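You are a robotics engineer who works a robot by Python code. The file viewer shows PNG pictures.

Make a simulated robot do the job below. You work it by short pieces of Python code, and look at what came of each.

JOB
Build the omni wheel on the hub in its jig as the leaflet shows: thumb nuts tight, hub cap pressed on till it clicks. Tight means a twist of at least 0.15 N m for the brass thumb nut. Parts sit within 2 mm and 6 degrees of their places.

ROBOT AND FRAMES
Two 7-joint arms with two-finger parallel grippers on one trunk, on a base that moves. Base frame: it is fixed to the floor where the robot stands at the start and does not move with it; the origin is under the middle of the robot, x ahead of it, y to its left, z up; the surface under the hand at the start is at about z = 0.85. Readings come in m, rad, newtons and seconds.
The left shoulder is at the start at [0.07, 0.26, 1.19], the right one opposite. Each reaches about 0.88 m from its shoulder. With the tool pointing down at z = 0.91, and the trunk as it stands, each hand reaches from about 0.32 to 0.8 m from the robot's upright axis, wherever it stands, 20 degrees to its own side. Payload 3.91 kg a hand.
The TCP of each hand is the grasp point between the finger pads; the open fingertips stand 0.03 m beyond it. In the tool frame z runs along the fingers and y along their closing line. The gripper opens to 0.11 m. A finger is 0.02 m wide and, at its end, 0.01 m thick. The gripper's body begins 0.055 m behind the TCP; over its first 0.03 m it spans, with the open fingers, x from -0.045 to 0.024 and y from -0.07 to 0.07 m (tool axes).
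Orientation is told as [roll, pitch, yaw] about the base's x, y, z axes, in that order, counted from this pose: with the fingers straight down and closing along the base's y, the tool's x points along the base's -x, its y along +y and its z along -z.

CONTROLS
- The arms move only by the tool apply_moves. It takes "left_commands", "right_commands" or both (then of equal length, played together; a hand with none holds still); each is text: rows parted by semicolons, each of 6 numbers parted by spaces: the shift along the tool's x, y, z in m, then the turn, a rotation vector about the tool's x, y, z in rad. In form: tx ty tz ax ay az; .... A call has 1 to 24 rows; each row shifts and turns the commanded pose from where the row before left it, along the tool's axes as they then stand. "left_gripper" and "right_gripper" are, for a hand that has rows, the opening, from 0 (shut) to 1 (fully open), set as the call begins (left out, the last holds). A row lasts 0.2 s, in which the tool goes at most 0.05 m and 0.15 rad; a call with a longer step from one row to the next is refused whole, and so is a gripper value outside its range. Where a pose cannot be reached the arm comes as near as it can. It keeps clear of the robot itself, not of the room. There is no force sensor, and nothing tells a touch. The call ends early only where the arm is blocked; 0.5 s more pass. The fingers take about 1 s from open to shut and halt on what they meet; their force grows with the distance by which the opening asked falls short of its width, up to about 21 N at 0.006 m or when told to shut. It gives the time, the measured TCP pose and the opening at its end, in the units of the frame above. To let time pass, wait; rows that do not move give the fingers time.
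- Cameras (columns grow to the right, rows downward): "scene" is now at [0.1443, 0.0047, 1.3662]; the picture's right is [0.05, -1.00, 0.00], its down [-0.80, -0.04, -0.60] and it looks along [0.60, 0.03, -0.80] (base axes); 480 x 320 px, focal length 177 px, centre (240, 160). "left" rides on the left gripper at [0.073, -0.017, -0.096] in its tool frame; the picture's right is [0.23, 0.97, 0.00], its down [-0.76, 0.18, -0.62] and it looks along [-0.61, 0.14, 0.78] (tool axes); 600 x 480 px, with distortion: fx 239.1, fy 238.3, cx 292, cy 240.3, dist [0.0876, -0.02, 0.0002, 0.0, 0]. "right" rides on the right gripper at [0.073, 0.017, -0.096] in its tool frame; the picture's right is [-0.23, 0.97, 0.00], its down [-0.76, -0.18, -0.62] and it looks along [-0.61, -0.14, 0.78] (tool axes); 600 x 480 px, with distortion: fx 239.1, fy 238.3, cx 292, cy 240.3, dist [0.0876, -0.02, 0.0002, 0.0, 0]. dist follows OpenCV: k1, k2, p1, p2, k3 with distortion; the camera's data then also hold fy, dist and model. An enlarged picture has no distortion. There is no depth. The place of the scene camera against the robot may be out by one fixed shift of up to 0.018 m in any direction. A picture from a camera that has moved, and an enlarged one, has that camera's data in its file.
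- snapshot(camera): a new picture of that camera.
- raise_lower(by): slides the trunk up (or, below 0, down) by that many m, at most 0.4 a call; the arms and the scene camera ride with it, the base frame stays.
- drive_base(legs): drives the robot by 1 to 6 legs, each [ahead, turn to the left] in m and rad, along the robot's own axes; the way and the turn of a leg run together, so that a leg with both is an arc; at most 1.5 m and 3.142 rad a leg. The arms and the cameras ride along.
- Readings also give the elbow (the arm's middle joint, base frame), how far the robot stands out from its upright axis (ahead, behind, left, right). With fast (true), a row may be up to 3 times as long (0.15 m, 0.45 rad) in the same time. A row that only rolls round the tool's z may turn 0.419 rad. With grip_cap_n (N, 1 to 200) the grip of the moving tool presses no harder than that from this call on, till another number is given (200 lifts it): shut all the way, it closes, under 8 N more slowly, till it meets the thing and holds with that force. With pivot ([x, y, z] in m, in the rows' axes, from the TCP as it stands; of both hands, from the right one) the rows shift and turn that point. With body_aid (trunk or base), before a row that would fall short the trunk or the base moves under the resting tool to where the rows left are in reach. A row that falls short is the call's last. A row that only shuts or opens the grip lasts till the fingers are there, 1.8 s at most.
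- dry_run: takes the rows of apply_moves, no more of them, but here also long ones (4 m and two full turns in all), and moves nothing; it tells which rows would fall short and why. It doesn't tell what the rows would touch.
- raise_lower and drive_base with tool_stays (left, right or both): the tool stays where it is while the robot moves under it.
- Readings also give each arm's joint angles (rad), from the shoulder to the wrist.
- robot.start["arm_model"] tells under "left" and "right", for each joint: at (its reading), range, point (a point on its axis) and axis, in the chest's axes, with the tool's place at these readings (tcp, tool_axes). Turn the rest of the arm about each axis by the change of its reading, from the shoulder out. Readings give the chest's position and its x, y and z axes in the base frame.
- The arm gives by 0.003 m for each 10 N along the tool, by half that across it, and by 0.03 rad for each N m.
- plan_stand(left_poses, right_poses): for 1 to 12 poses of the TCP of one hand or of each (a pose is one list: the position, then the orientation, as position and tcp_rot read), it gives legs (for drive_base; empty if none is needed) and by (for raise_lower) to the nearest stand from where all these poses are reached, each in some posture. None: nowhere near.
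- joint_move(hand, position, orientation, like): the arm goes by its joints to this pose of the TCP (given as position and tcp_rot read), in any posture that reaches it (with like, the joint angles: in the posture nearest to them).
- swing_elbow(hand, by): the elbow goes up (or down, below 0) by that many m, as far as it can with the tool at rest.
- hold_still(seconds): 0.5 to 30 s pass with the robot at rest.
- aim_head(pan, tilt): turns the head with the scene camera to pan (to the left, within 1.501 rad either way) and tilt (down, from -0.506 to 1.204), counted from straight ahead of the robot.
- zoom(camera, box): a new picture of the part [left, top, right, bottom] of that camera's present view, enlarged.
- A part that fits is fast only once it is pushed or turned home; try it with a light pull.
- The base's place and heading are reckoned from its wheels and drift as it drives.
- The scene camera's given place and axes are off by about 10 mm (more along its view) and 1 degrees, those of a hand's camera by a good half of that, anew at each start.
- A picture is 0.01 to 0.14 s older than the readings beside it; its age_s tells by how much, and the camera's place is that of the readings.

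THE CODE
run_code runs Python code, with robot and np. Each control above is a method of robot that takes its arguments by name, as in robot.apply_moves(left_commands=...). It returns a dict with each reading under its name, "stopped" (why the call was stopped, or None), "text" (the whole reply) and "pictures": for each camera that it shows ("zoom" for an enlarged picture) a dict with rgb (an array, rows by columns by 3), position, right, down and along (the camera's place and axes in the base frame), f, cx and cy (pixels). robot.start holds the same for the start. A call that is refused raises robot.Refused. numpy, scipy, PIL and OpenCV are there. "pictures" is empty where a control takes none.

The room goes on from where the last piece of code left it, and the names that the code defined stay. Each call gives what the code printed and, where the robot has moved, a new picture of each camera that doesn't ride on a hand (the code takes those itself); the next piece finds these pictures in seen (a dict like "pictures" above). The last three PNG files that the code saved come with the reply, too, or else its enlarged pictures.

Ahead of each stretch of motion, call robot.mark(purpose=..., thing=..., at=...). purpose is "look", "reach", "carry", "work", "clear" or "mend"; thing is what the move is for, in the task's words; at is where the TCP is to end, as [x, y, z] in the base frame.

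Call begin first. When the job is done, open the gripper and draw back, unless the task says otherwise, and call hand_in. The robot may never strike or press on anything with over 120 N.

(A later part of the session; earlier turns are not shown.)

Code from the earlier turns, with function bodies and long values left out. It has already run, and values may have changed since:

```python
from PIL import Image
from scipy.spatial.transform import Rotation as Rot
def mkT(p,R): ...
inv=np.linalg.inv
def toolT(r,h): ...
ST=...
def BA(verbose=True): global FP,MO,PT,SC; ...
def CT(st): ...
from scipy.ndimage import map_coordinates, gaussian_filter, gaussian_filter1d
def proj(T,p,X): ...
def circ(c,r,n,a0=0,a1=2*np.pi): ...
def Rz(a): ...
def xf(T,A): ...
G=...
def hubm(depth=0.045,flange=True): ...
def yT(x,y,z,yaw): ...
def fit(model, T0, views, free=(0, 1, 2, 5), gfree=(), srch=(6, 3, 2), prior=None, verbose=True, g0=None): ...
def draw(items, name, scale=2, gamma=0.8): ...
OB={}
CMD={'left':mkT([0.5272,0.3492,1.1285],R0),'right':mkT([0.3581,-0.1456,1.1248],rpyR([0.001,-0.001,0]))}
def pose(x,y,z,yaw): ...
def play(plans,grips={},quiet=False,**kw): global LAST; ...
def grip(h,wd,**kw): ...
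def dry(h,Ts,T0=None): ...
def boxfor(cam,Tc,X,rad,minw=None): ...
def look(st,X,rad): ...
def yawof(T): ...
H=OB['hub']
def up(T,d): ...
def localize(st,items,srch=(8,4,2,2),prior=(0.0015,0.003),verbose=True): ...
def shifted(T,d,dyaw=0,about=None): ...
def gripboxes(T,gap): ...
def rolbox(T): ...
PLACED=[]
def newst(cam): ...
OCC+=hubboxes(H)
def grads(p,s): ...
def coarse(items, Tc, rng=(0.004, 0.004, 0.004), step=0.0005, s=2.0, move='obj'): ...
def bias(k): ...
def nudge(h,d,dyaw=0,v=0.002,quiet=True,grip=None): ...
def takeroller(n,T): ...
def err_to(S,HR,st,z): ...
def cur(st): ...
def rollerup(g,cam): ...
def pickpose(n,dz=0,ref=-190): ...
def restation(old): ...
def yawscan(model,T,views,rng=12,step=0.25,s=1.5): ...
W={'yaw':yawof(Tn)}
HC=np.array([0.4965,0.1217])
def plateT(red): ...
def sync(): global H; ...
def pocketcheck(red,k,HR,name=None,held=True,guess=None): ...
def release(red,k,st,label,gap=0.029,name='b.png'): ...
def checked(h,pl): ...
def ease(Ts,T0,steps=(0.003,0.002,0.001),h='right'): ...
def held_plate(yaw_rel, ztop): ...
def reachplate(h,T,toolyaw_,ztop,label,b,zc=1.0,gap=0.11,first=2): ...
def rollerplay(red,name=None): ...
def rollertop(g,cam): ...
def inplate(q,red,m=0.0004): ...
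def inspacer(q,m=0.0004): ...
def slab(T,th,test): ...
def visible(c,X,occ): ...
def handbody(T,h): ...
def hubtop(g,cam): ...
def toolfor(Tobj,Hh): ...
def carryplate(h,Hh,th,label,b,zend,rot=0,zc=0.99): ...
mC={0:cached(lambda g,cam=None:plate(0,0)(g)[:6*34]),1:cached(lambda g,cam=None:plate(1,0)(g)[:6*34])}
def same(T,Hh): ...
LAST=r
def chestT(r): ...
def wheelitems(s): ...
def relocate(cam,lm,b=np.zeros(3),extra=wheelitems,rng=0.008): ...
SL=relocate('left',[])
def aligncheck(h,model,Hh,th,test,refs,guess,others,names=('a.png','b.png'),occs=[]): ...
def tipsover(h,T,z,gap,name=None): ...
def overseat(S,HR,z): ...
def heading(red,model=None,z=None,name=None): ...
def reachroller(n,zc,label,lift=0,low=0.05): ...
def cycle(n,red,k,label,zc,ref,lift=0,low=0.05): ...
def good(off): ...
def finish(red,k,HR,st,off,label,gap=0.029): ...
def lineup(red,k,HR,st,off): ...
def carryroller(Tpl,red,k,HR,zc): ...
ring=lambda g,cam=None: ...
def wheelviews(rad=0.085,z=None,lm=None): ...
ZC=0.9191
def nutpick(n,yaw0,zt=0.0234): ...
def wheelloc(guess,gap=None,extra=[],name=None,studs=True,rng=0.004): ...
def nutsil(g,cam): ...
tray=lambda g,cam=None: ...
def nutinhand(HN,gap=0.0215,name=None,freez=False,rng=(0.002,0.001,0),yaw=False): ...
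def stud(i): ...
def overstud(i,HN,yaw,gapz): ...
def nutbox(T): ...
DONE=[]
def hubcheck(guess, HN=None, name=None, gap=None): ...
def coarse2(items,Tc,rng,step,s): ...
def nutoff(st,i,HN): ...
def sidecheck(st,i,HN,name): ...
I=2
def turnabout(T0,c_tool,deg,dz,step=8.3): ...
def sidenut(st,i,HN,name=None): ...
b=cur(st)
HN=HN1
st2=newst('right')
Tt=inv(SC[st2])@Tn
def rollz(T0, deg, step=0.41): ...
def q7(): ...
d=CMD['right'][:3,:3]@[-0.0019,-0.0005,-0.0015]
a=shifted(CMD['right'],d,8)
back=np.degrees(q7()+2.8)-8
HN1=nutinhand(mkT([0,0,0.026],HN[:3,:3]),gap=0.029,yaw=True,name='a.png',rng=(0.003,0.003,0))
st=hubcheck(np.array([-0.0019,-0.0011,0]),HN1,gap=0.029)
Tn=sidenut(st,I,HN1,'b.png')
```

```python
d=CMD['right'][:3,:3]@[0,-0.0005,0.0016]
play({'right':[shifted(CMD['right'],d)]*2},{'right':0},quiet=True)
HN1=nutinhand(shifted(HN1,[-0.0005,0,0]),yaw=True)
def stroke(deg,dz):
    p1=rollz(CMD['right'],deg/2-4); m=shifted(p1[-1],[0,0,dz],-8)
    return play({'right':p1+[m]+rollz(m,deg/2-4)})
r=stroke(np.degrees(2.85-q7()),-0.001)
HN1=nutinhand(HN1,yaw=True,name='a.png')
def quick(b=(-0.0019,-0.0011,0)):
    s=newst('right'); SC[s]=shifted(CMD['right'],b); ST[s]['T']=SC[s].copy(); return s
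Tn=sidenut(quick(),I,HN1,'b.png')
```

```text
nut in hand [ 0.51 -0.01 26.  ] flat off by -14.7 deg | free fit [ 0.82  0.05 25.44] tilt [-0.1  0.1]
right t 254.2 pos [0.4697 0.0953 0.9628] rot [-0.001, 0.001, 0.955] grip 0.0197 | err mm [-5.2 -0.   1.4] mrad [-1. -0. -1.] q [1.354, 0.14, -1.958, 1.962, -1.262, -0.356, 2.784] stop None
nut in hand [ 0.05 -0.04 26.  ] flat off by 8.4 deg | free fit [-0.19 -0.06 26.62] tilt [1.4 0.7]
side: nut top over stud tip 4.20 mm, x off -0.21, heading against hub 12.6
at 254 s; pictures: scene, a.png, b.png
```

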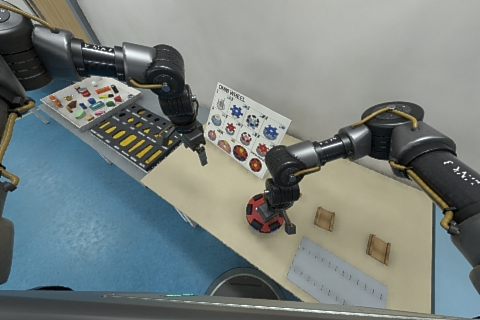

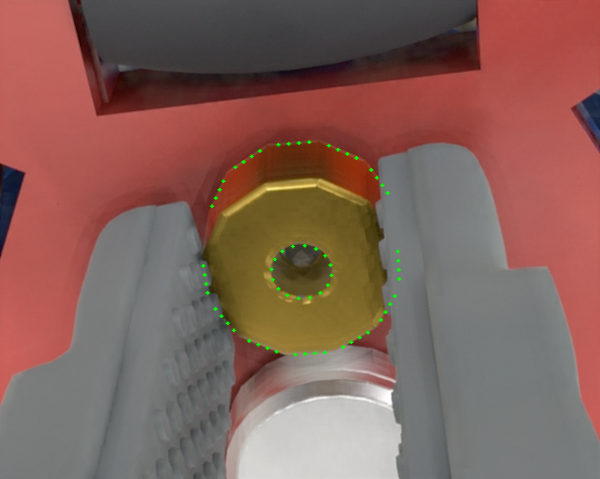

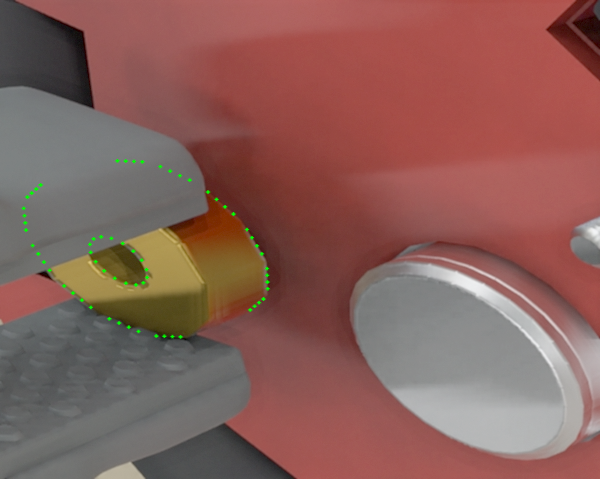

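```python
def ratchet(i,HN,dz=-0.0012,deg=None,trim=True):
    grip('right',0.029,quiet=True)
    back=np.degrees(q7()+2.8) if deg is None else deg
    play({'right':rollz(CMD['right'],-back)},quiet=True)
    T=nutinhand(HN,gap=0.029,yaw=True,rng=(0.003,0.003,0))
    e=T[:3,3]*[1,1,0]
    if trim and np.linalg.norm(e)>0.0012: play({'right':[shifted(CMD['right'],CMD['right'][:3,:3]@e*0.7)]*2},{'right':0},quiet=True)
    else: grip('right',0,quiet=True)
    T=nutinhand(T,yaw=True); y0=yawof(T)
    r=stroke(np.degrees(2.87-q7()) if deg is None else deg,dz)
    T=nutinhand(T,yaw=True,name='a.png'); print('slip mod 30: %.1f'%((yawof(T)-y0+15)%30-15))
    Tn=sidenut(quick(),i,T,'b.png'); return T,Tn
HN1,Tn=ratchet(I,HN1)
```

```text
nut in hand [-0.6   0.23 26.  ] flat off by -1.9 deg | free fit [-0.03  0.42 25.08] tilt [1.5 0.6]
nut in hand [-1.31 -0.21 26.  ] flat off by -2.6 deg | free fit [-0.84 -0.03 25.27] tilt [1.3 0.8]
right t 263.2 pos [0.4705 0.0939 0.9597] rot [0.0, -0.003, 0.946] grip 0.0196 | err mm [-4.4 -1.4 -0.5] mrad [ 2. -2.  2.] q [1.367, 0.138, -1.984, 1.963, -1.232, -0.354, 2.789] stop None
nut in hand [-1.28 -0.21 26.  ] flat off by -6.7 deg | free fit [-0.79 -0.03 25.23] tilt [1.5 0.8]
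slip mod 30: -4.0
side: nut top over stud tip 3.65 mm, x off -0.09, heading against hub 25.2
at 263 s; pictures: scene, a.png, b.png
```

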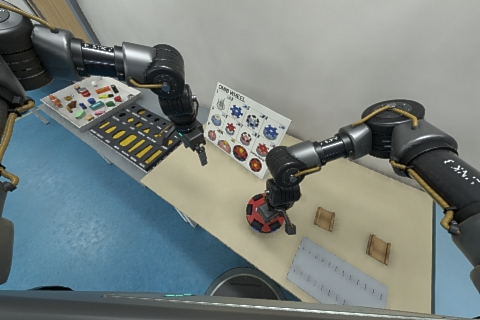

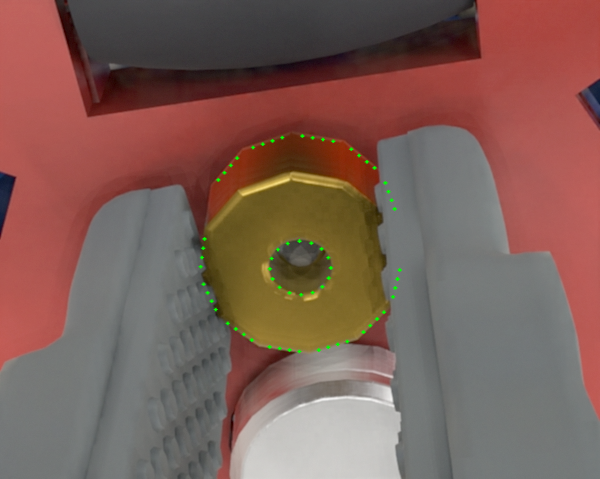

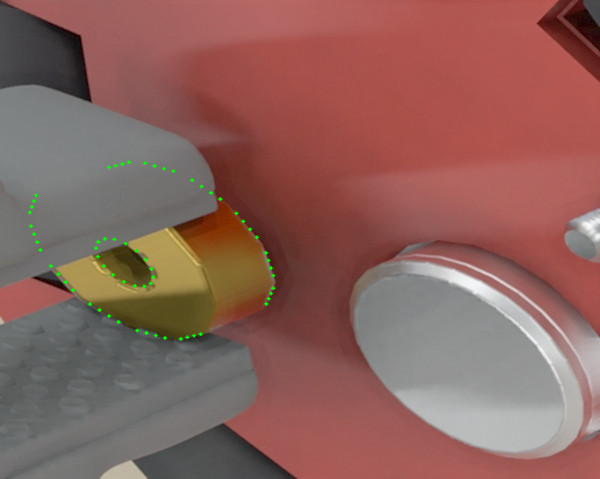

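```python
def sidenut(st,i,HN,name=None):
    global H
    s=restation(SL); Tc=yT(*HC,ZC,np.radians(W['yaw'])); q=look(s,Tc[:3,3]+[0,0,0.005],0.085); q3=look(s,H[:3,3],0.05); q2=look(s,stud(i)[:3,3]+[0,0,0.002],0.03)
    base=gripboxes(SC[st],LAST['right_grip_width']+0.0012)+handbody(SC[st],'right')
    OCC[:]=base+sum([rolbox(t) for t in PLACED],[])+sum([nutbox(up(stud(j),0.004)) for j in DONE+[i]],[])
    T=shifted(Tc,coarse([(q,mC[1],Tc)],CT(s),(0.003,0.003,0),0.0005,2)); T=yawscan(mC[1],T,[(q,CT(s))],6); T,_=fit(mC[1],T,[(q,CT(s))],free=(0,1,5),srch=(4,3,2),verbose=False)
    Th,_=fit(hubm(0.008,False),up(T,0.9316-ZC),[(q3,CT(s))],free=(0,1,5),srch=(4,3,2),prior=[0.001]*5+[0.01],verbose=False)
    SC[s]=shifted(SC[s],H[:3,3]-Th[:3,3]); W['yaw']=yawof(Th); sync(); OCC[:]=base
    T=yT(*stud(i)[:2,3],(SC[st]@HN)[2,3],np.radians(yawof(SC[st]@HN))); T=shifted(T,coarse([(q2,nutsil,T)],CT(s),(0.0005,0,0.004),0.00025,2))
    T=yawscan(nutsil,T,[(q2,CT(s))],15,1,1.5)
    T,_=fit(nutsil,T,[(q2,CT(s))],free=(0,2,5),srch=(4,3,2),verbose=False); OCC[:]=[]
    print('side: hub %.2f (cover %.2f); nut top over stud tip %.2f mm, x off %.2f, heading against hub %.1f'%(W['yaw'],yawof(Tc if 0 else Th),(T[2,3]-H[2,3])*1000,(T[0,3]-stud(i)[0,3])*1000,(yawof(T)-W['yaw'])%30))
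    if name: draw([(q2,CT(s),[(nutsil,T,None)]),(q3,CT(s),[(hubm(0.008,False),H,None)])],name,1,0.6)
    return T
Tn=sidenut(quick(),I,HN1)
HN1,Tn=ratchet(I,HN1,dz=0)
```

```text
side: hub -10.08 (cover -10.08); nut top over stud tip 3.39 mm, x off -0.17, heading against hub 25.2
nut in hand [-1.62 -1.07 26.  ] flat off by 13.8 deg | free fit [-1.69 -1.08 26.13] tilt [-0.   0.1]
nut in hand [-1.03 -0.35 26.  ] flat off by 9.1 deg | free fit [-1.07 -0.36 26.1 ] tilt [0.1 0. ]
right t 272.5 pos [0.4724 0.095  0.9613] rot [0.001, 0.001, 0.931] grip 0.0197 | err mm [-3.8  0.1  1.1] mrad [-0.  1.  1.] q [1.351, 0.147, -1.958, 1.955, -1.257, -0.356, 2.793] stop None
nut in hand [-0.85 -0.29 26.  ] flat off by 7.2 deg | free fit [-0.29 -0.08 24.81] tilt [0.5 0.2]
slip mod 30: -1.9
side: hub -9.14 (cover -9.14); nut top over stud tip 3.83 mm, x off -0.35, heading against hub 10.0
at 273 s; pictures: scene, a.png, b.png
```

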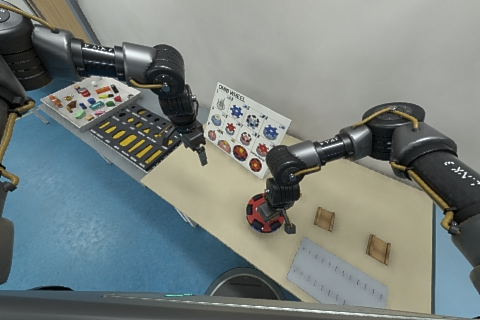

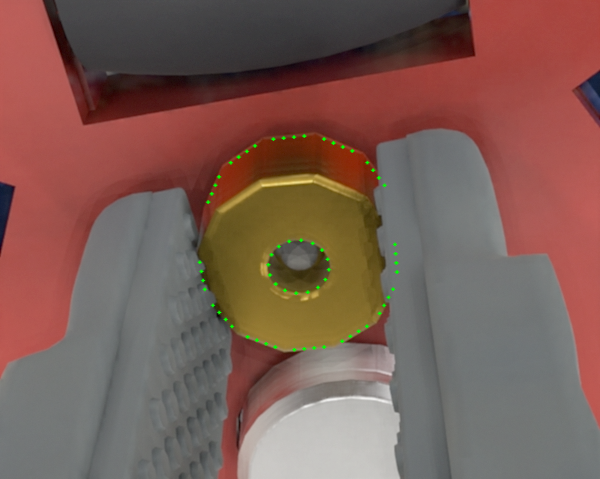

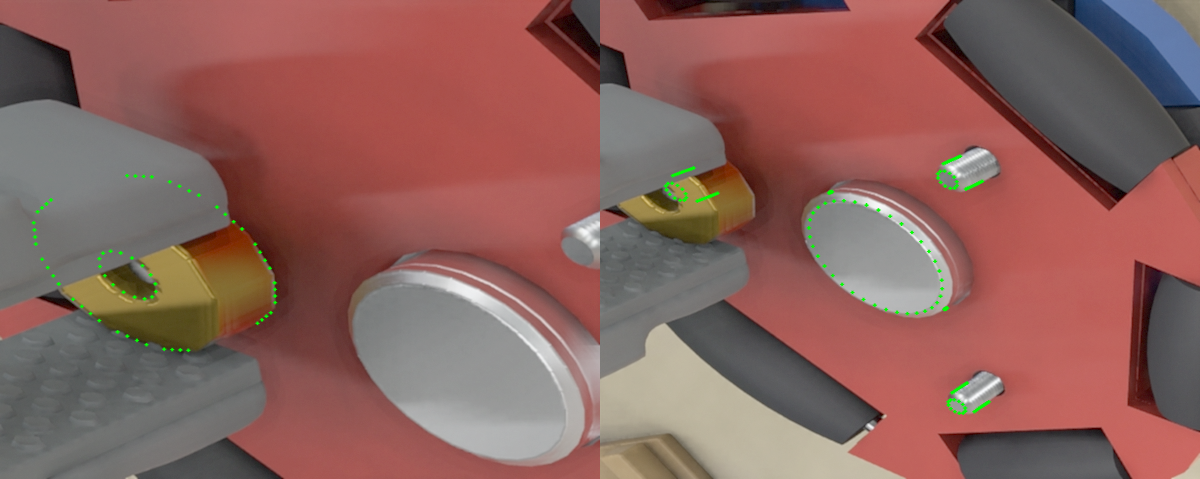

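```python
def tipdepth(T,name=None,lo=-0.002,hi=0.006):
    p=robot.zoom(camera='right',box=boxfor('right',MO['right'],T[:3,3]+[0,0,0.002],0.013))['pictures']['zoom']; OCC[:]=[]
    hole=lambda g,cam=None: circ([0,0,-0.0003],G['nuth'],32)
    Th,_=fit(hole,T,[(p,MO['right'])],free=(0,1),srch=(4,3,2),verbose=False)
    tip=lambda g,cam=None: circ([0,0,0],G['sttop'],32); best=[]
    gx,gy=grads(p,1.5)
    for z in np.arange(lo,hi,0.0001):
        A=xf(Th@yT(0,0,-z,0),tip(G)); u=proj(MO['right'],p,A[:,:3]); t=proj(MO['right'],p,A[:,:3]+1e-4*A[:,3:])-u; t/=np.linalg.norm(t,axis=1)[:,None]
        ix,iy=u[:,0].astype(int),u[:,1].astype(int); best.append((np.minimum(np.linalg.norm(-gx[iy,ix]*t[:,1:2]+gy[iy,ix]*t[:,0:1],axis=1),4).sum(),z))
    z=max(best)[1]; print('stud tip lies %.1f mm under the nut top'%(z*1000))
    if name:
        u=proj(MO['right'],p,Th[:3,3])[0].astype(int); draw([(p,MO['right'],[(hole,Th,None),(tip,Th@yT(0,0,-z,0),None)])],name,4,0.6); im=Image.open(name); im.crop((u[0]*4-300,u[1]*4-260,u[0]*4+300,u[1]*4+260)).save(name)
    return z
z=tipdepth(HN1,'a.png')
```

```text
stud tip lies 3.0 mm under the nut top
at 273 s; pictures: a.png
```

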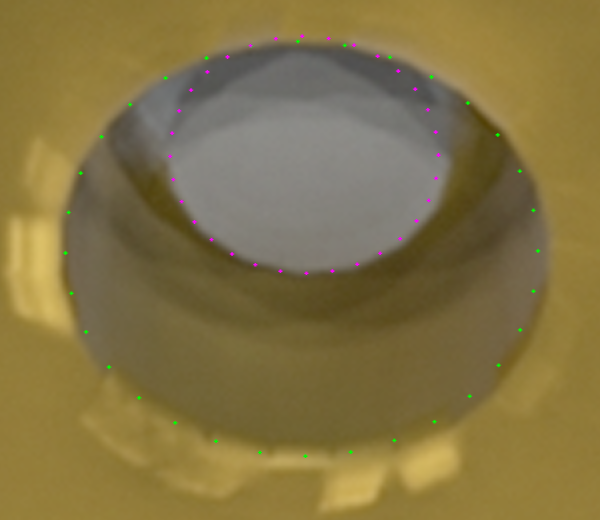

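```python
def ratchet(i,HN,dz=0,deg=None,trim=True,back=None):
    grip('right',0.029,quiet=True)
    if back is None: back=np.degrees(q7()+2.8) if deg is None else deg
    play({'right':rollz(CMD['right'],-back)},quiet=True)
    T=nutinhand(HN,gap=0.029,yaw=True,rng=(0.003,0.003,0))
    e=T[:3,3]*[1,1,0]
    if trim and np.linalg.norm(e)>0.0018: play({'right':[shifted(CMD['right'],CMD['right'][:3,:3]@e*0.6)]*2},{'right':0},quiet=True)
    else: grip('right',0,quiet=True)
    T=nutinhand(T,yaw=True); y0=yawof(T)
    deg=np.degrees(2.87-q7()) if deg is None else deg
    r=stroke(deg,dz) if dz else play({'right':rollz(CMD['right'],deg)})
    T=nutinhand(T,yaw=True,name='a.png'); print('turned %.0f, slip mod 30: %.1f'%(deg,(yawof(T)-y0+15)%30-15))
    return T,tipdepth(T,'b.png')
HN1,z=ratchet(I,HN1)
```

```text
nut in hand [-0.53 -1.06 26.  ] flat off by -2.0 deg | free fit [-0.24 -0.98 25.75] tilt [1.5 0.5]
nut in hand [ 0.26 -0.03 26.  ] flat off by -1.1 deg | free fit [ 0.63  0.07 25.26] tilt [ 0.1 -0.1]
right t 281.5 pos [0.4727 0.0945 0.959 ] rot [0.0, -0.001, 0.93] grip 0.0193 | err mm [-3.5 -0.4 -1.2] mrad [ 1. -1. -5.] q [1.365, 0.133, -1.988, 1.957, -1.232, -0.356, 2.805] stop None
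nut in hand [ 0.38  0.02 26.  ] flat off by -3.8 deg | free fit [ 0.77  0.15 25.29] tilt [0.1 0.2]
turned 320, slip mod 30: -2.7
stud tip lies 2.2 mm under the nut top
at 282 s; pictures: scene, a.png, b.png
```

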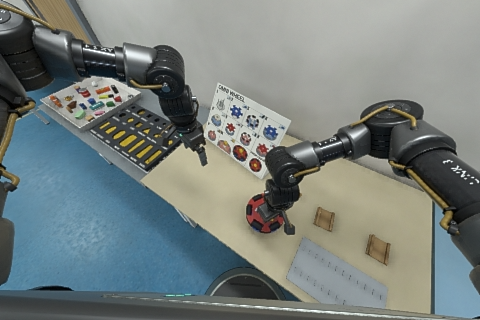

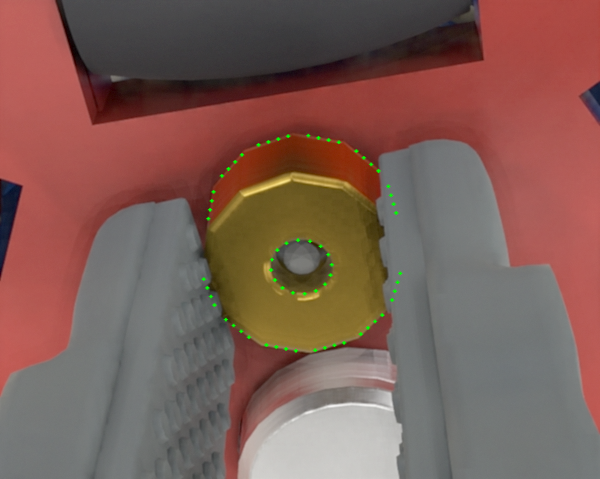

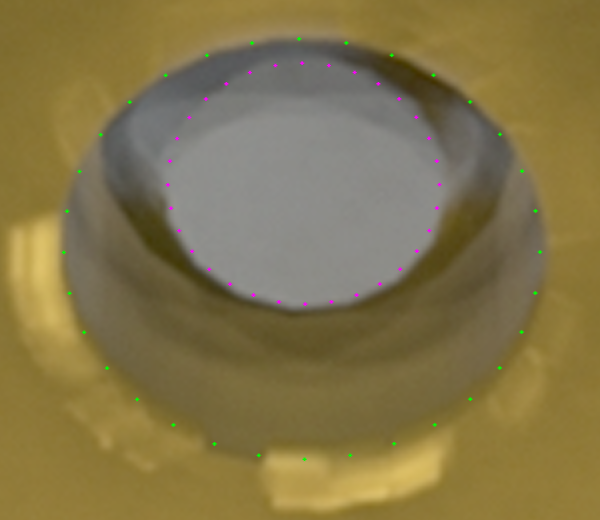

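```python
def ratchet(i,HN,dz=0,deg=None,trim=True,back=None,rise=0):
    play({'right':[up(CMD['right'],rise)]*(3 if rise else 1)},{'right':0.029},quiet=True)
    if back is None: back=np.degrees(q7()+2.8) if deg is None else deg
    play({'right':rollz(CMD['right'],-back)},quiet=True)
    T=nutinhand(HN,gap=0.029,yaw=True,rng=(0.003,0.003,0))
    e=T[:3,3]*[1,1,0]
    if trim and np.linalg.norm(e)>0.0018: play({'right':[shifted(CMD['right'],CMD['right'][:3,:3]@e*0.6)]*2},{'right':0},quiet=True)
    else: grip('right',0,quiet=True)
    T=nutinhand(T,yaw=True); y0=yawof(T)
    deg=np.degrees(2.87-q7()) if deg is None else deg
    r=stroke(deg,dz) if dz else play({'right':rollz(CMD['right'],deg)})
    T=nutinhand(T,yaw=True,name='a.png'); print('turned %.0f, slip mod 30: %.1f'%(deg,(yawof(T)-y0+15)%30-15))
    return T,tipdepth(T,'b.png')
HN1,z=ratchet(I,HN1,rise=0.001)
Tn=sidenut(quick(),I,HN1,'d.png')
```

```text
nut in hand [ 1.54  1.3  26.  ] flat off by -11.9 deg | free fit [ 0.96  1.17 27.11] tilt [-0.1  0.3]
nut in hand [ 0.68  0.22 26.  ] flat off by -4.5 deg | free fit [ 0.66  0.21 26.07] tilt [0.  0.3]
right t 290.3 pos [0.47   0.096  0.9608] rot [0.004, 0.0, 0.931] grip 0.0208 | err mm [-5.1  0.6 -0.4] mrad [2. 3. 0.] q [1.347, 0.143, -1.957, 1.958, -1.26, -0.361, 2.801] stop None
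nut in hand [-0.2   0.14 26.  ] flat off by 5.6 deg | free fit [-0.58  0.02 26.72] tilt [0.2 0. ]
turned 321, slip mod 30: 10.1
stud tip lies 2.3 mm under the nut top
side: hub -13.06 (cover -13.06); nut top over stud tip 1.42 mm, x off -0.17, heading against hub 13.5
at 290 s; pictures: scene, a.png, b.png, d.png
```

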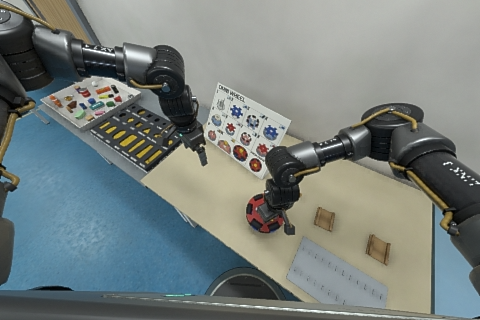

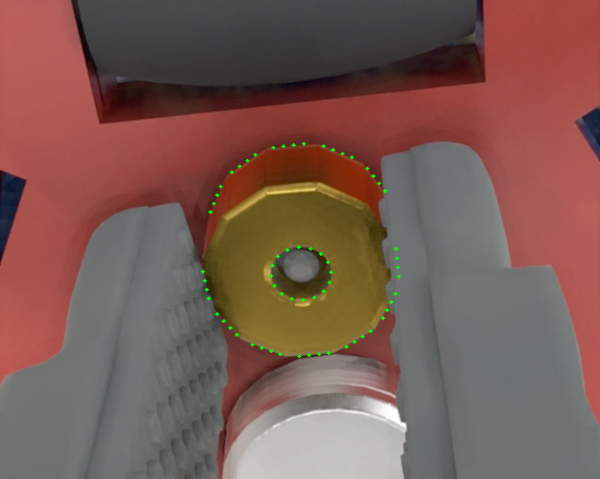

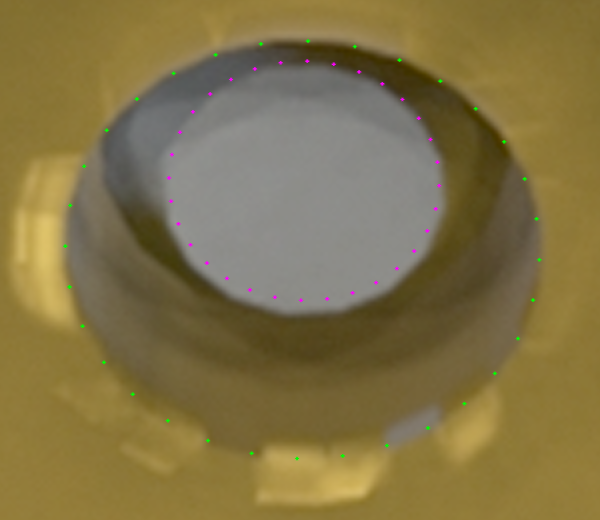

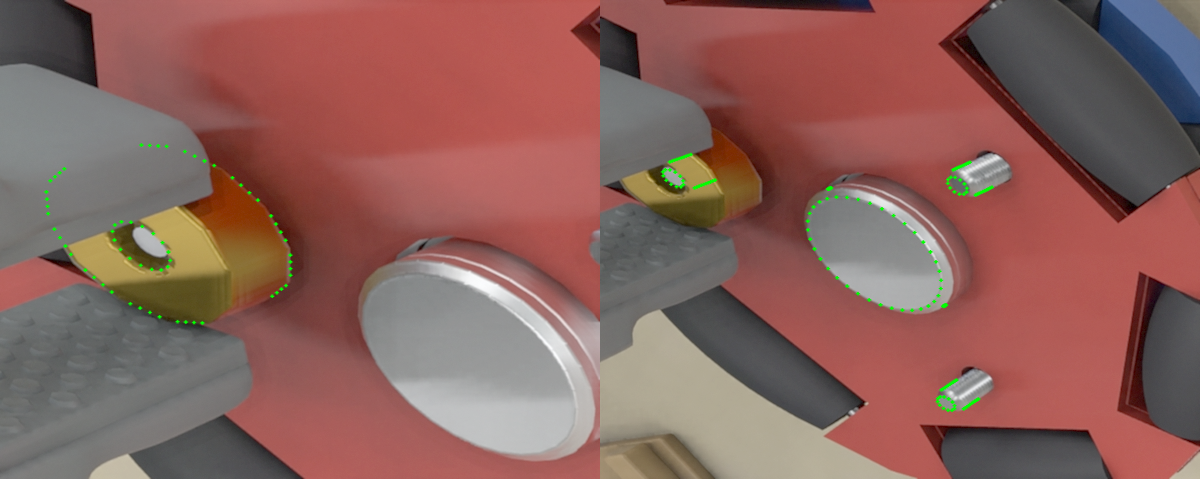

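```python
robot.mark(purpose='clear',thing='brass thumb nut 1',at=list(up(CMD['right'],0.03)[:3,3]))
r0=LAST; r=grip('right',0.032)
T=nutinhand(HN1,gap=0.032,yaw=True,rng=(0.003,0.003,0)); print('hand sprang back by',((T[:3,3]-HN1[:3,3])*1000).round(2),'turned',yawof(T)-yawof(HN1),'q7',r0['right_joint angles'][6],q7())
Tn=sidenut(quick(),I,T); tipdepth(T)
DONE.append(I); HEAD={I:(yawof(Tn)-W['yaw'])%30}
for y in(-45,-75,-105,-135,-165): print(y,dry('right',[up(CMD['right'],0.03),pose(0.57,0.05,0.99,(y-307)/2),up(nutpick('u2',y),0.05),nutpick('u2',y)]))
```

```text
right t 291.2 pos [0.4712 0.0963 0.9605] rot [0.002, 0.0, 0.93] grip 0.0319 | err mm [-3.9  0.9 -0.7] mrad [ 1.  2. -1.] q [1.347, 0.145, -1.957, 1.957, -1.258, -0.36, 2.798] stop None
nut in hand [ 0.43  1.57 26.  ] flat off by 5.8 deg | free fit [ 0.03  1.47 26.79] tilt [0.2 0.2]
hand sprang back by [0.63 1.44 0.  ] turned 0.16130848383245677 q7 2.801 2.798
side: hub -12.96 (cover -12.96); nut top over stud tip 1.37 mm, x off -0.19, heading against hub 12.7
stud tip lies 1.9 mm under the nut top
-45 every row is in reach
-75 every row is in reach
-105 every row is in reach
-135 every row is in reach
-165 every row is in reach
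at 291 s; pictures: scene, 1196_zoom.png, 1197_zoom.png, 1198_zoom.png
```

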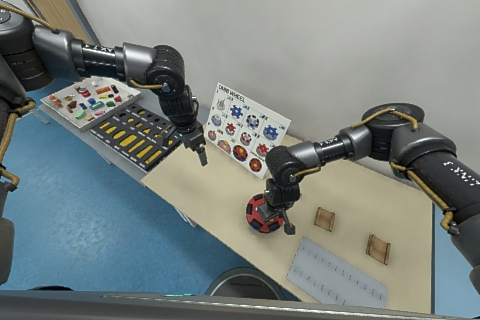

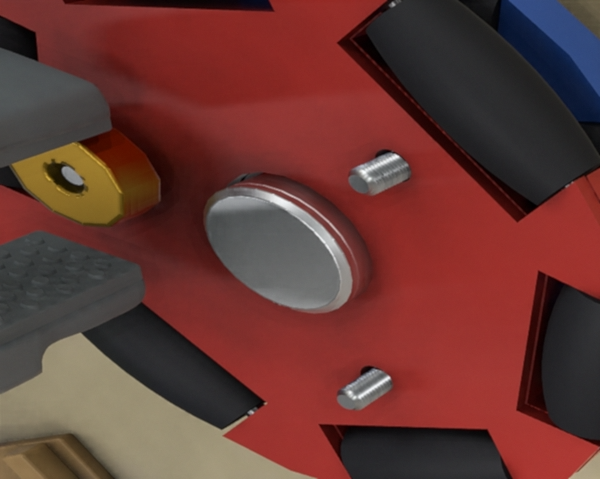

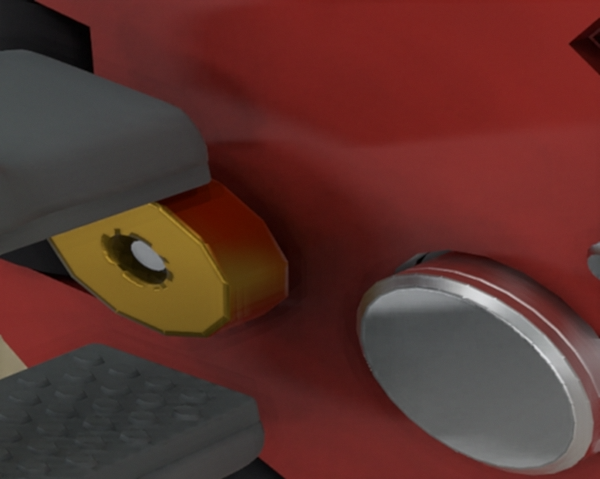

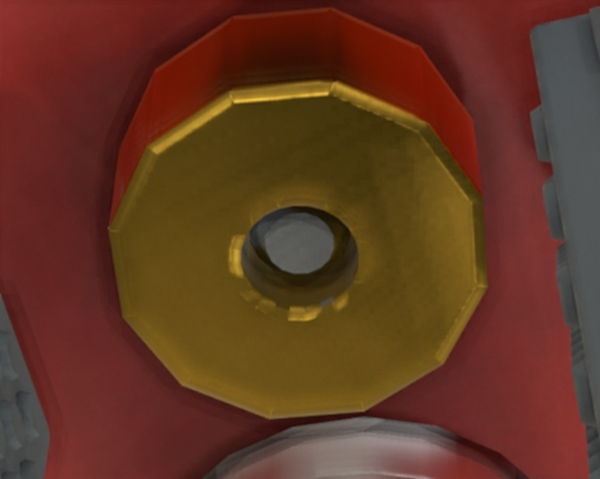

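```python
def reachnut(n,yaw0,label,b,via):
    Tt=nutpick(n,yaw0,0.0248); HN=inv(Tt)@OB[n]; robot.mark(purpose='reach',thing=label,at=list(Tt[:3,3])); Tt=shifted(Tt,-b)
    pl=ease([up(CMD['right'],0.03)]+via+[up(Tt,0.06),Tt],CMD['right'])
    play({'right':pl},{'right':0.036})
    return nutinhand(HN,gap=0.036,yaw=True,name='a.png',rng=(0.004,0.004,0))
HN=reachnut('u2',-165,'brass thumb nut 2',np.array([-0.002,-0.001,0.0004]),[pose(0.56,0.06,0.99,-235)])
p=robot.zoom(camera='right',box=boxfor('right',MO['right'],HN[:3,3]+[0,0,0.005],0.026))['pictures']['zoom']
T,_=fit(nutsil,HN,[(p,MO['right'])],free=(0,1,2,5),srch=(4,3,2))
```

```text
right t 296.9 pos [0.6455 0.012  0.8891] rot [-0.003, 0.002, -2.865] grip 0.0355 | err mm [-3.  -0.7  1.2] mrad [ 3. -1. -2.] q [1.358, 0.391, -2.138, 1.494, -0.908, -0.152, -0.38] stop None
nut in hand [-1.32 -0.42 24.8 ] flat off by -0.0 deg | free fit [-1.18 -0.36 24.81] tilt [1.3 0.5]
 fit pos [-0.0014 -0.0004  0.0249] rpy deg [180.     0.    14.93] n 64 inl 55 med 0.16 {}
at 297 s; pictures: scene, a.png
```

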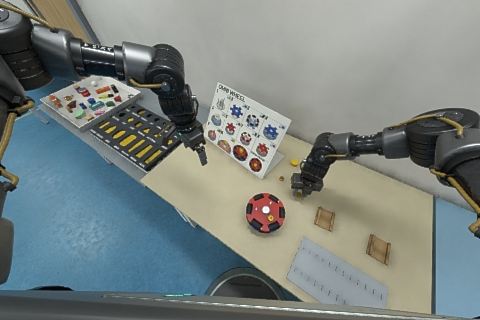

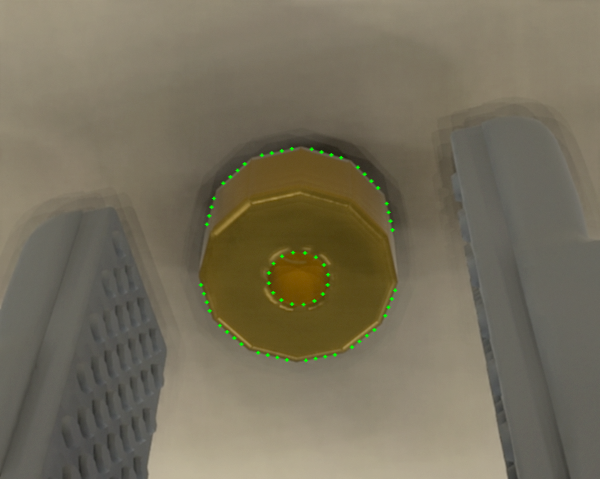

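```python
def takenut(HN):
    if abs(HN[0,3])>0.0009:
        nudge('right',CMD['right'][:3,:3]@[HN[0,3]*0.9,HN[1,3]*0.5,0],v=0.004)
    r=grip('right',0,quiet=True); T=HN.copy(); T[:2,3]=0
    T=nutinhand(T,yaw=True,rng=(0.003,0.001,0),freez=True); T[2,3]=0.5*(T[2,3]+HN[2,3]); T=nutinhand(T); print('grip',r['right_grip_width']); return T
def carrynut(I,HN,yaw,label,via=[]):
    bh=np.array([-0.0022,-0.001,0.0]); Tt=overstud(I,HN,yaw,0.0035)
    robot.mark(purpose='carry',thing=label,at=list(up(Tt,-0.012)[:3,3]))
    Tt=shifted(Tt,-bh); a=up(CMD['right'],0.05); e=Tt.copy(); e[2,3]=0.995
    r=play({'right':ease([a]+via+[e,Tt],CMD['right'])})
    HN=nutinhand(HN); st=hubcheck(bh,HN,'a.png'); d=nutoff(st,I,HN); return st,HN,d
HN=takenut(HN); I=0
st,HN,d=carrynut(I,HN,-10,'brass thumb nut 2 onto its stud',[pose(0.6,0.05,0.995,-95)])
```

```text
nut in hand [ 0.41  0.1  24.38] flat off by -0.1 deg | free fit [ 0.41  0.03 24.34] tilt [-0.2 -0.6]
nut in hand [ 0.31  0.06 24.59] flat off by -0.0 deg | free fit [ 0.45  0.08 24.37] tilt [ 0.3 -0.2]
grip 0.0211
right t 304.0 pos [0.5315 0.1135 0.9758] rot [0.0, -0.003, -0.179] grip 0.0211 | err mm [-2.6 -1.   2.1] mrad [-1. -3. -4.] q [1.573, 0.079, -2.218, 1.82, -0.939, -0.15, -2.482] stop None
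nut in hand [ 0.21  0.05 24.59] flat off by -0.2 deg | free fit [-0.15 -0.07 25.38] tilt [1.5 0.5]
hub -12.63; hub in cover [ 0.36  0.31 12.23] 0.78 bias [-2.2 -1.8  1.8]
nut bottom vs stud tip mm [ 0.12 -1.02  5.34] tilt [-0.17 -0.01]
at 304 s; pictures: scene, a.png
```

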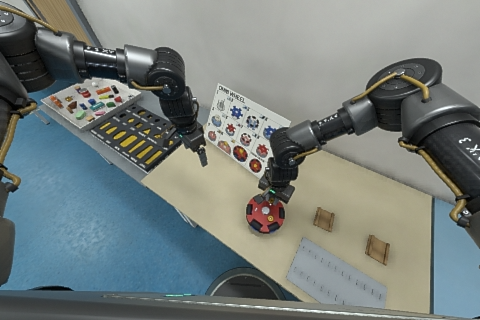

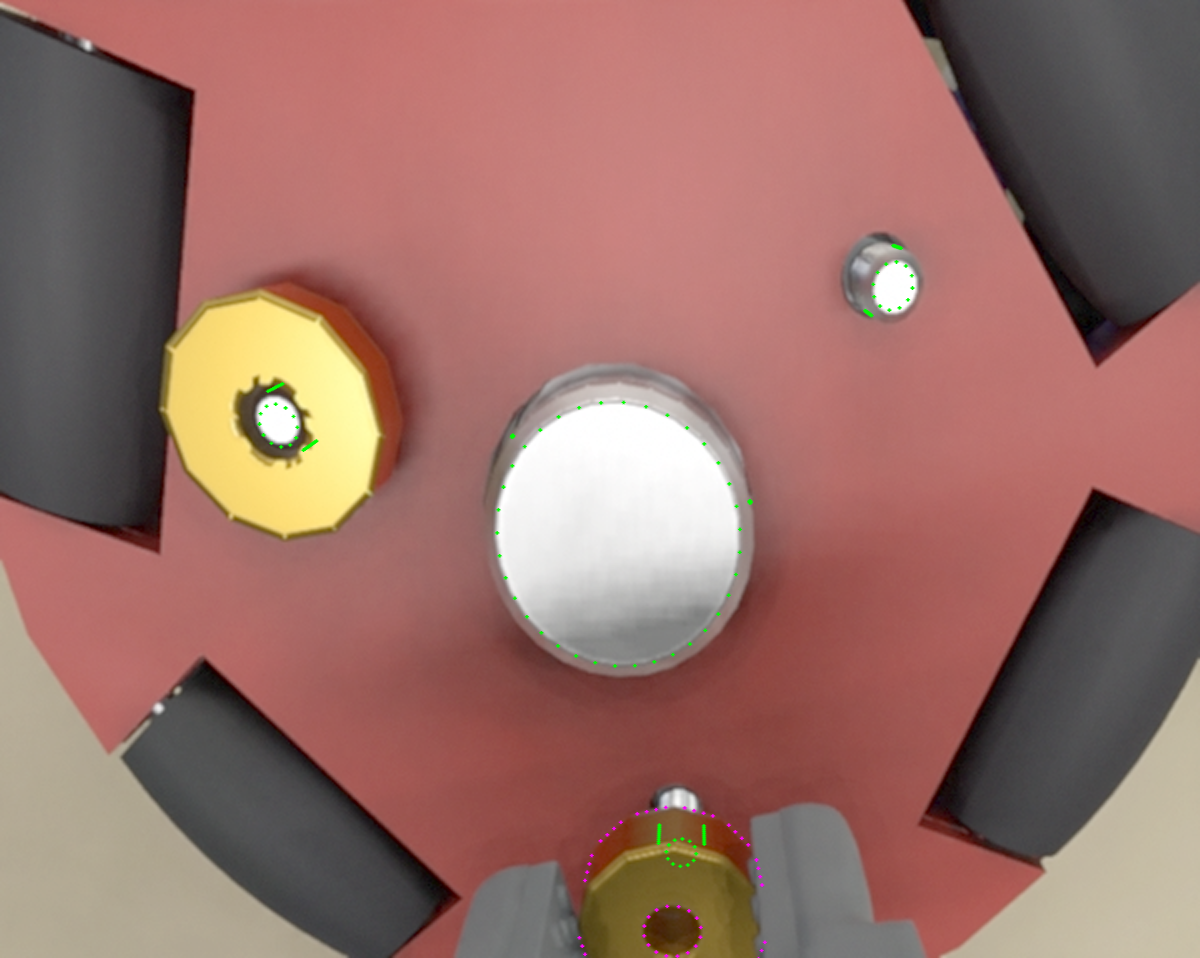

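```python
def hubcheck(guess,HN=None,name=None,gap=None):
    st=newst('right'); T0=shifted(CMD['right'],guess); T0[:3,:3]=toolT(LAST,'right')[:3,:3]; ST[st]['T']=T0; SC[st]=T0.copy(); gap=gap or LAST['right_grip_width']+0.0012
    Tc=yT(*HC,ZC,np.radians(W['yaw'])); p=look(st,Tc[:3,3],0.085); pc=look(st,H[:3,3]-[0,0,0.004],0.046)
    def occ(nuts=True): OCC[:]=gripboxes(SC[st],gap)+sum([rolbox(t) for t in PLACED],[])+(HOCC(SC[st]@HN) if HN is not None else [])+(sum([nutbox(up(stud(j),0.0015)) for j in DONE],[]) if nuts else [])
    best=None
    for a in np.arange(-6,6.1,1.5):
        SC[st]=shifted(T0,[0,0,0],a,H[:3,3]); occ(); d,sc=coarse2([(p,mC[1],Tc)],CT(st),(0.003,0.003,0.002),0.001,3)
        if best is None or sc>best[0]: best=(sc,shifted(SC[st],-d))
    ST[st]['T']=best[1].copy(); SC[st]=best[1].copy(); occ()
    localize(st,[(p,mC[1],Tc)],srch=(10,6,3,2),prior=(0.003,0.003),verbose=False)
    occ(False); b2=None
    for a in np.arange(-1,1.01,0.25):
        Ha=shifted(H,[0,0,0],a); d,sc=coarse2([(pc,hubtop,Ha)],CT(st),(0.0008,0.0008,0),0.0002,1.2)
        if b2 is None or sc>b2[0]: b2=(sc,shifted(Ha,d))
    Th,_=fit(hubtop,b2[1],[(pc,CT(st))],free=(0,1,5),srch=(3,2,2),verbose=False); OCC[:]=[]
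    rel=inv(Tc)@Th; SC[st]=H@inv(Th)@SC[st]
    dy=np.degrees(Rot.from_matrix(T0[:3,:3]@SC[st][:3,:3].T).as_rotvec()[2]); W['yaw']+=dy; SC[st]=shifted(SC[st],[0,0,0],dy,H[:3,3]); sync()
    print('hub %.2f; hub in cover'%W['yaw'],(rel[:3,3]*1000).round(2),round(yawof(rel),2),'bias',(cur(st)*1000).round(1))
    if name: draw([(pc,CT(st),[(hubtop,H,None)]+([(HMOD[0],SC[st]@HN,None)] if HN is not None else []))],name,2,0.6)
    return st
HOCC=nutbox; HMOD=[nutsil]; ZC=0.9188
st=hubcheck(cur(st),HN); d=nutoff(st,I,HN); b=cur(st)
nudge('right',[-0.6*d[0],-0.6*d[1],0.0013-d[2]],v=0.002)
st=hubcheck(b,HN,'a.png'); d=nutoff(st,I,HN)
```

```text
hub -13.20; hub in cover [ 0.35  0.29 12.8 ] 0.21 bias [-2.2 -1.8  1.2]
nut bottom vs stud tip mm [ 0.22 -0.65  4.74] tilt [-0.16  0.  ]
hub -13.33; hub in cover [ 0.   0.3 12.8] 0.13 bias [-1.8 -2.2  0.3]
nut bottom vs stud tip mm [ 0.52 -0.58  0.4 ] tilt [-0.15  0.01]
at 305 s; pictures: scene, a.png
```

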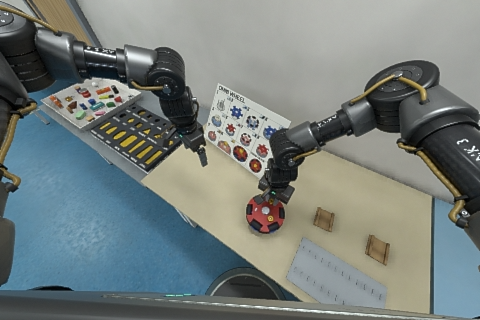

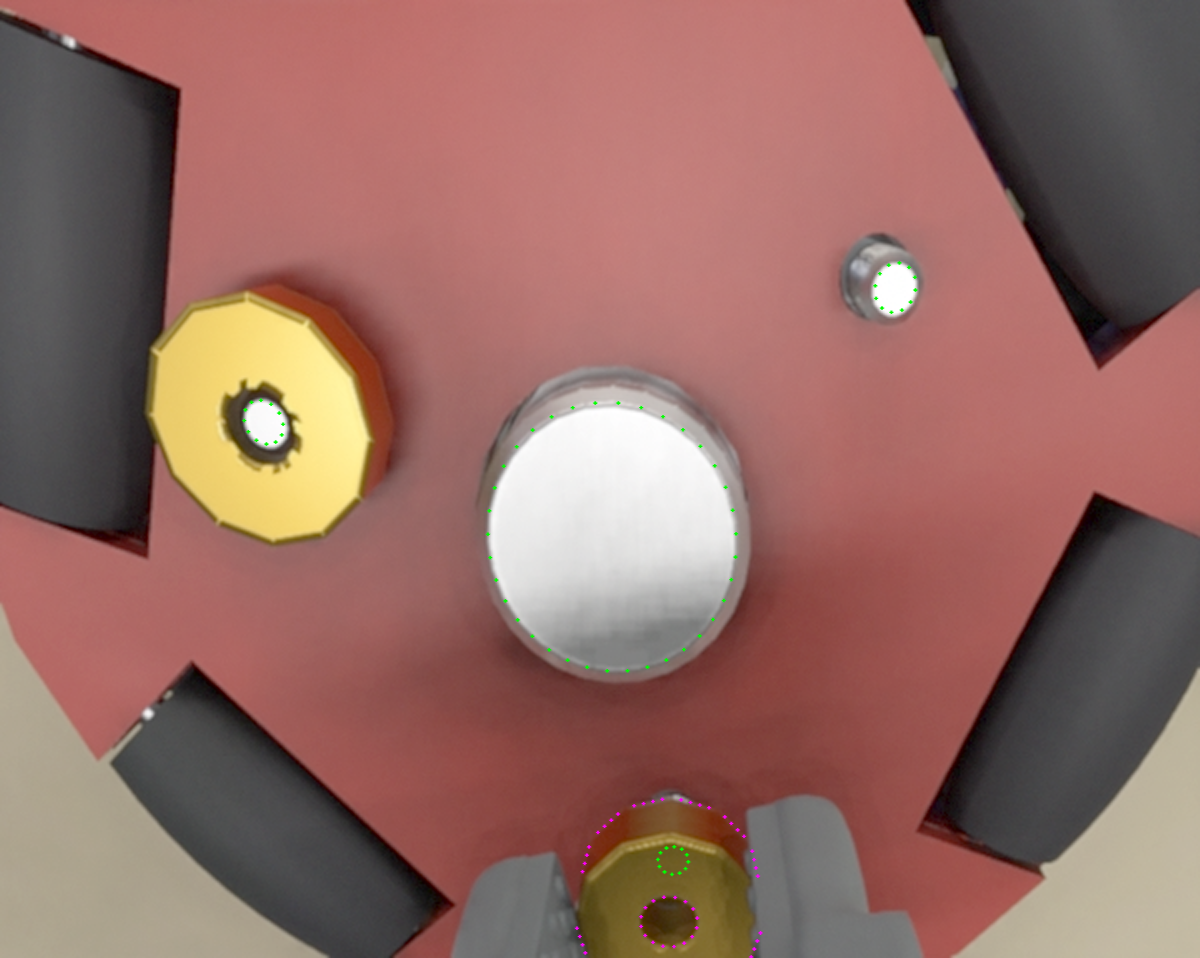

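```python
b=cur(st)
nudge('right',[-0.0003,0.0005,-0.005],v=0.002)
HN1=nutinhand(HN); st=hubcheck(b,HN1); d=nutoff(st,I,HN1)
if d[2]<-0.0035 and np.linalg.norm(HN1[:2,3]-HN[:2,3])<0.0008:
    b=cur(st); nudge('right',[-0.5*d[0],-0.5*d[1],-0.0090-d[2]],v=0.002,quiet=False)
    HN1=nutinhand(HN1,name='a.png'); st=hubcheck(b,HN1); d=nutoff(st,I,HN1); tipdepth(HN1,'b.png',hi=0.008)
```

```text
nut in hand [ 0.3   0.06 24.59] flat off by 0.2 deg | free fit [ 0.61  0.12 24.01] tilt [ 0.4 -0.2]
hub -13.27; hub in cover [ 0.01  0.31 12.8 ] 0.14 bias [-1.6 -1.9  0.7]
nut bottom vs stud tip mm [ 0.3   0.13 -4.25] tilt [-0.14  0.01]
right t 307.3 pos [0.5297 0.1137 0.962 ] rot [0.002, -0.005, -0.18] grip 0.0211 | err mm [-3.8 -1.6  1.5] mrad [ 1. -5. -5.] q [1.546, 0.07, -2.229, 1.794, -0.929, -0.162, -2.498] stop None
nut in hand [ 0.38  0.07 24.59] flat off by 0.5 deg | free fit [ 0.59  0.13 24.18] tilt [ 0.1 -0.1]
hub -13.37; hub in cover [ 0.03  0.32 12.8 ] -0.05 bias [-2.1 -1.9  2.3]
nut bottom vs stud tip mm [-0.28  0.32 -7.38] tilt [-0.3 -0.1]
stud tip lies 3.4 mm under the nut top
at 307 s; pictures: scene, a.png, b.png
```

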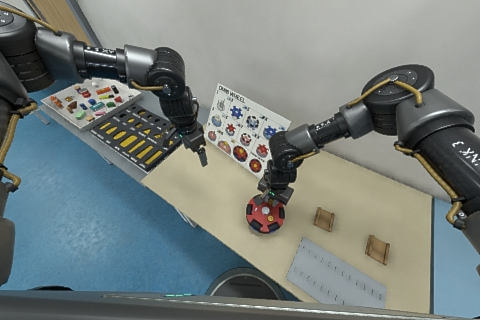

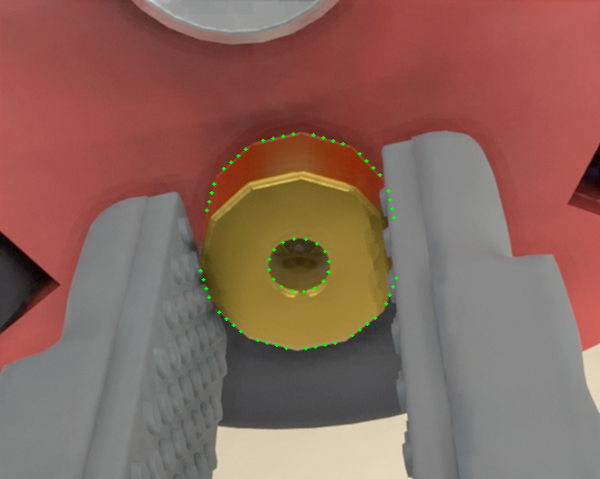

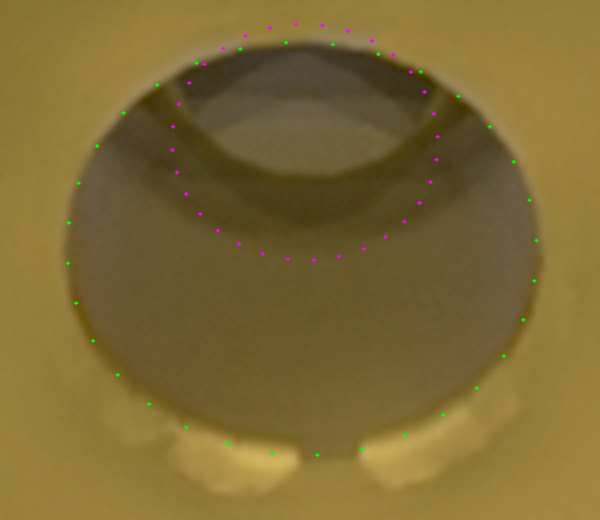

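```python
def tipdepth(T,name=None,lo=0.0005,hi=0.0065):
    p=robot.zoom(camera='right',box=boxfor('right',MO['right'],T[:3,3]+[0,0,0.002],0.013))['pictures']['zoom']; OCC[:]=[]
    hole=lambda g,cam=None: circ([0,0,-0.0003],G['nuth'],32)
    Th,_=fit(hole,T,[(p,MO['right'])],free=(0,1),srch=(4,3,2),verbose=False); Th=mkT(Th[:3,3],np.diag([1.,-1,-1]))
    tip=lambda g,cam=None: circ([0,0,0],G['sttop'],24,np.pi-0.9,np.pi+0.9); best=[]
    b=gaussian_filter(p['rgb'][...,2].astype(np.float32),0.8)
    for z in np.arange(lo,hi,0.00005):
        Tz=Th@yT(0,0,-z,0); v=[]
        for dr in(-0.00015,0.00015):
            u=proj(MO['right'],p,xf(Tz,circ([0,0,0],G['sttop']+dr,24,np.pi-0.9,np.pi+0.9))[:,:3])-0.5; v.append(map_coordinates(b,[u[:,1],u[:,0]],order=1))
        best.append((np.median(v[0]-v[1]),z))
    z=max(best)[1]; print('stud tip lies %.2f mm under the nut top'%(z*1000))
    if name:
        u=proj(MO['right'],p,Th[:3,3])[0].astype(int); draw([(p,MO['right'],[(hole,Th,None),(tip,Th@yT(0,0,-z,0),None)])],name,4,0.6); im=Image.open(name); im.crop((u[0]*4-300,u[1]*4-260,u[0]*4+300,u[1]*4+260)).save(name)
    return z
def nutz(T):
    p=robot.zoom(camera='right',box=boxfor('right',MO['right'],T[:3,3]+[0,0,0.005],0.026))['pictures']['zoom']; OCC[:]=gripboxes(np.eye(4),LAST['right_grip_width']+0.0012)
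    T2,_=fit(nutsil,T,[(p,MO['right'])],free=(0,1,2,5),srch=(4,3,2),verbose=False); OCC[:]=[]; return T2
z=tipdepth(HN1)
robot.mark(purpose='work',thing='screw down brass thumb nut 2',at=list(overstud(I,HN,-10,-0.0122)[:3,3]))
r=play({'right':rollz(CMD['right'],np.degrees(2.9-q7()))})
HN1=nutinhand(HN1,yaw=True,name='a.png'); z=tipdepth(HN1,'b.png'); print(nutz(HN1)[:3,3])
```

```text
stud tip lies 5.90 mm under the nut top
right t 310.6 pos [0.529  0.1141 0.9621] rot [-0.004, -0.006, 0.707] grip 0.0211 | err mm [-4.5 -1.2  1.6] mrad [ 1. -7. -4.] q [1.342, 0.18, -1.89, 1.756, -1.255, -0.293, 2.787] stop None
nut in hand [ 0.34  0.06 24.59] flat off by -1.4 deg | free fit [ 0.57  0.13 24.12] tilt [-0.  -0.1]
stud tip lies 5.10 mm under the nut top
[0.0006 0.0001 0.0241]
at 311 s; pictures: scene, a.png, b.png
```

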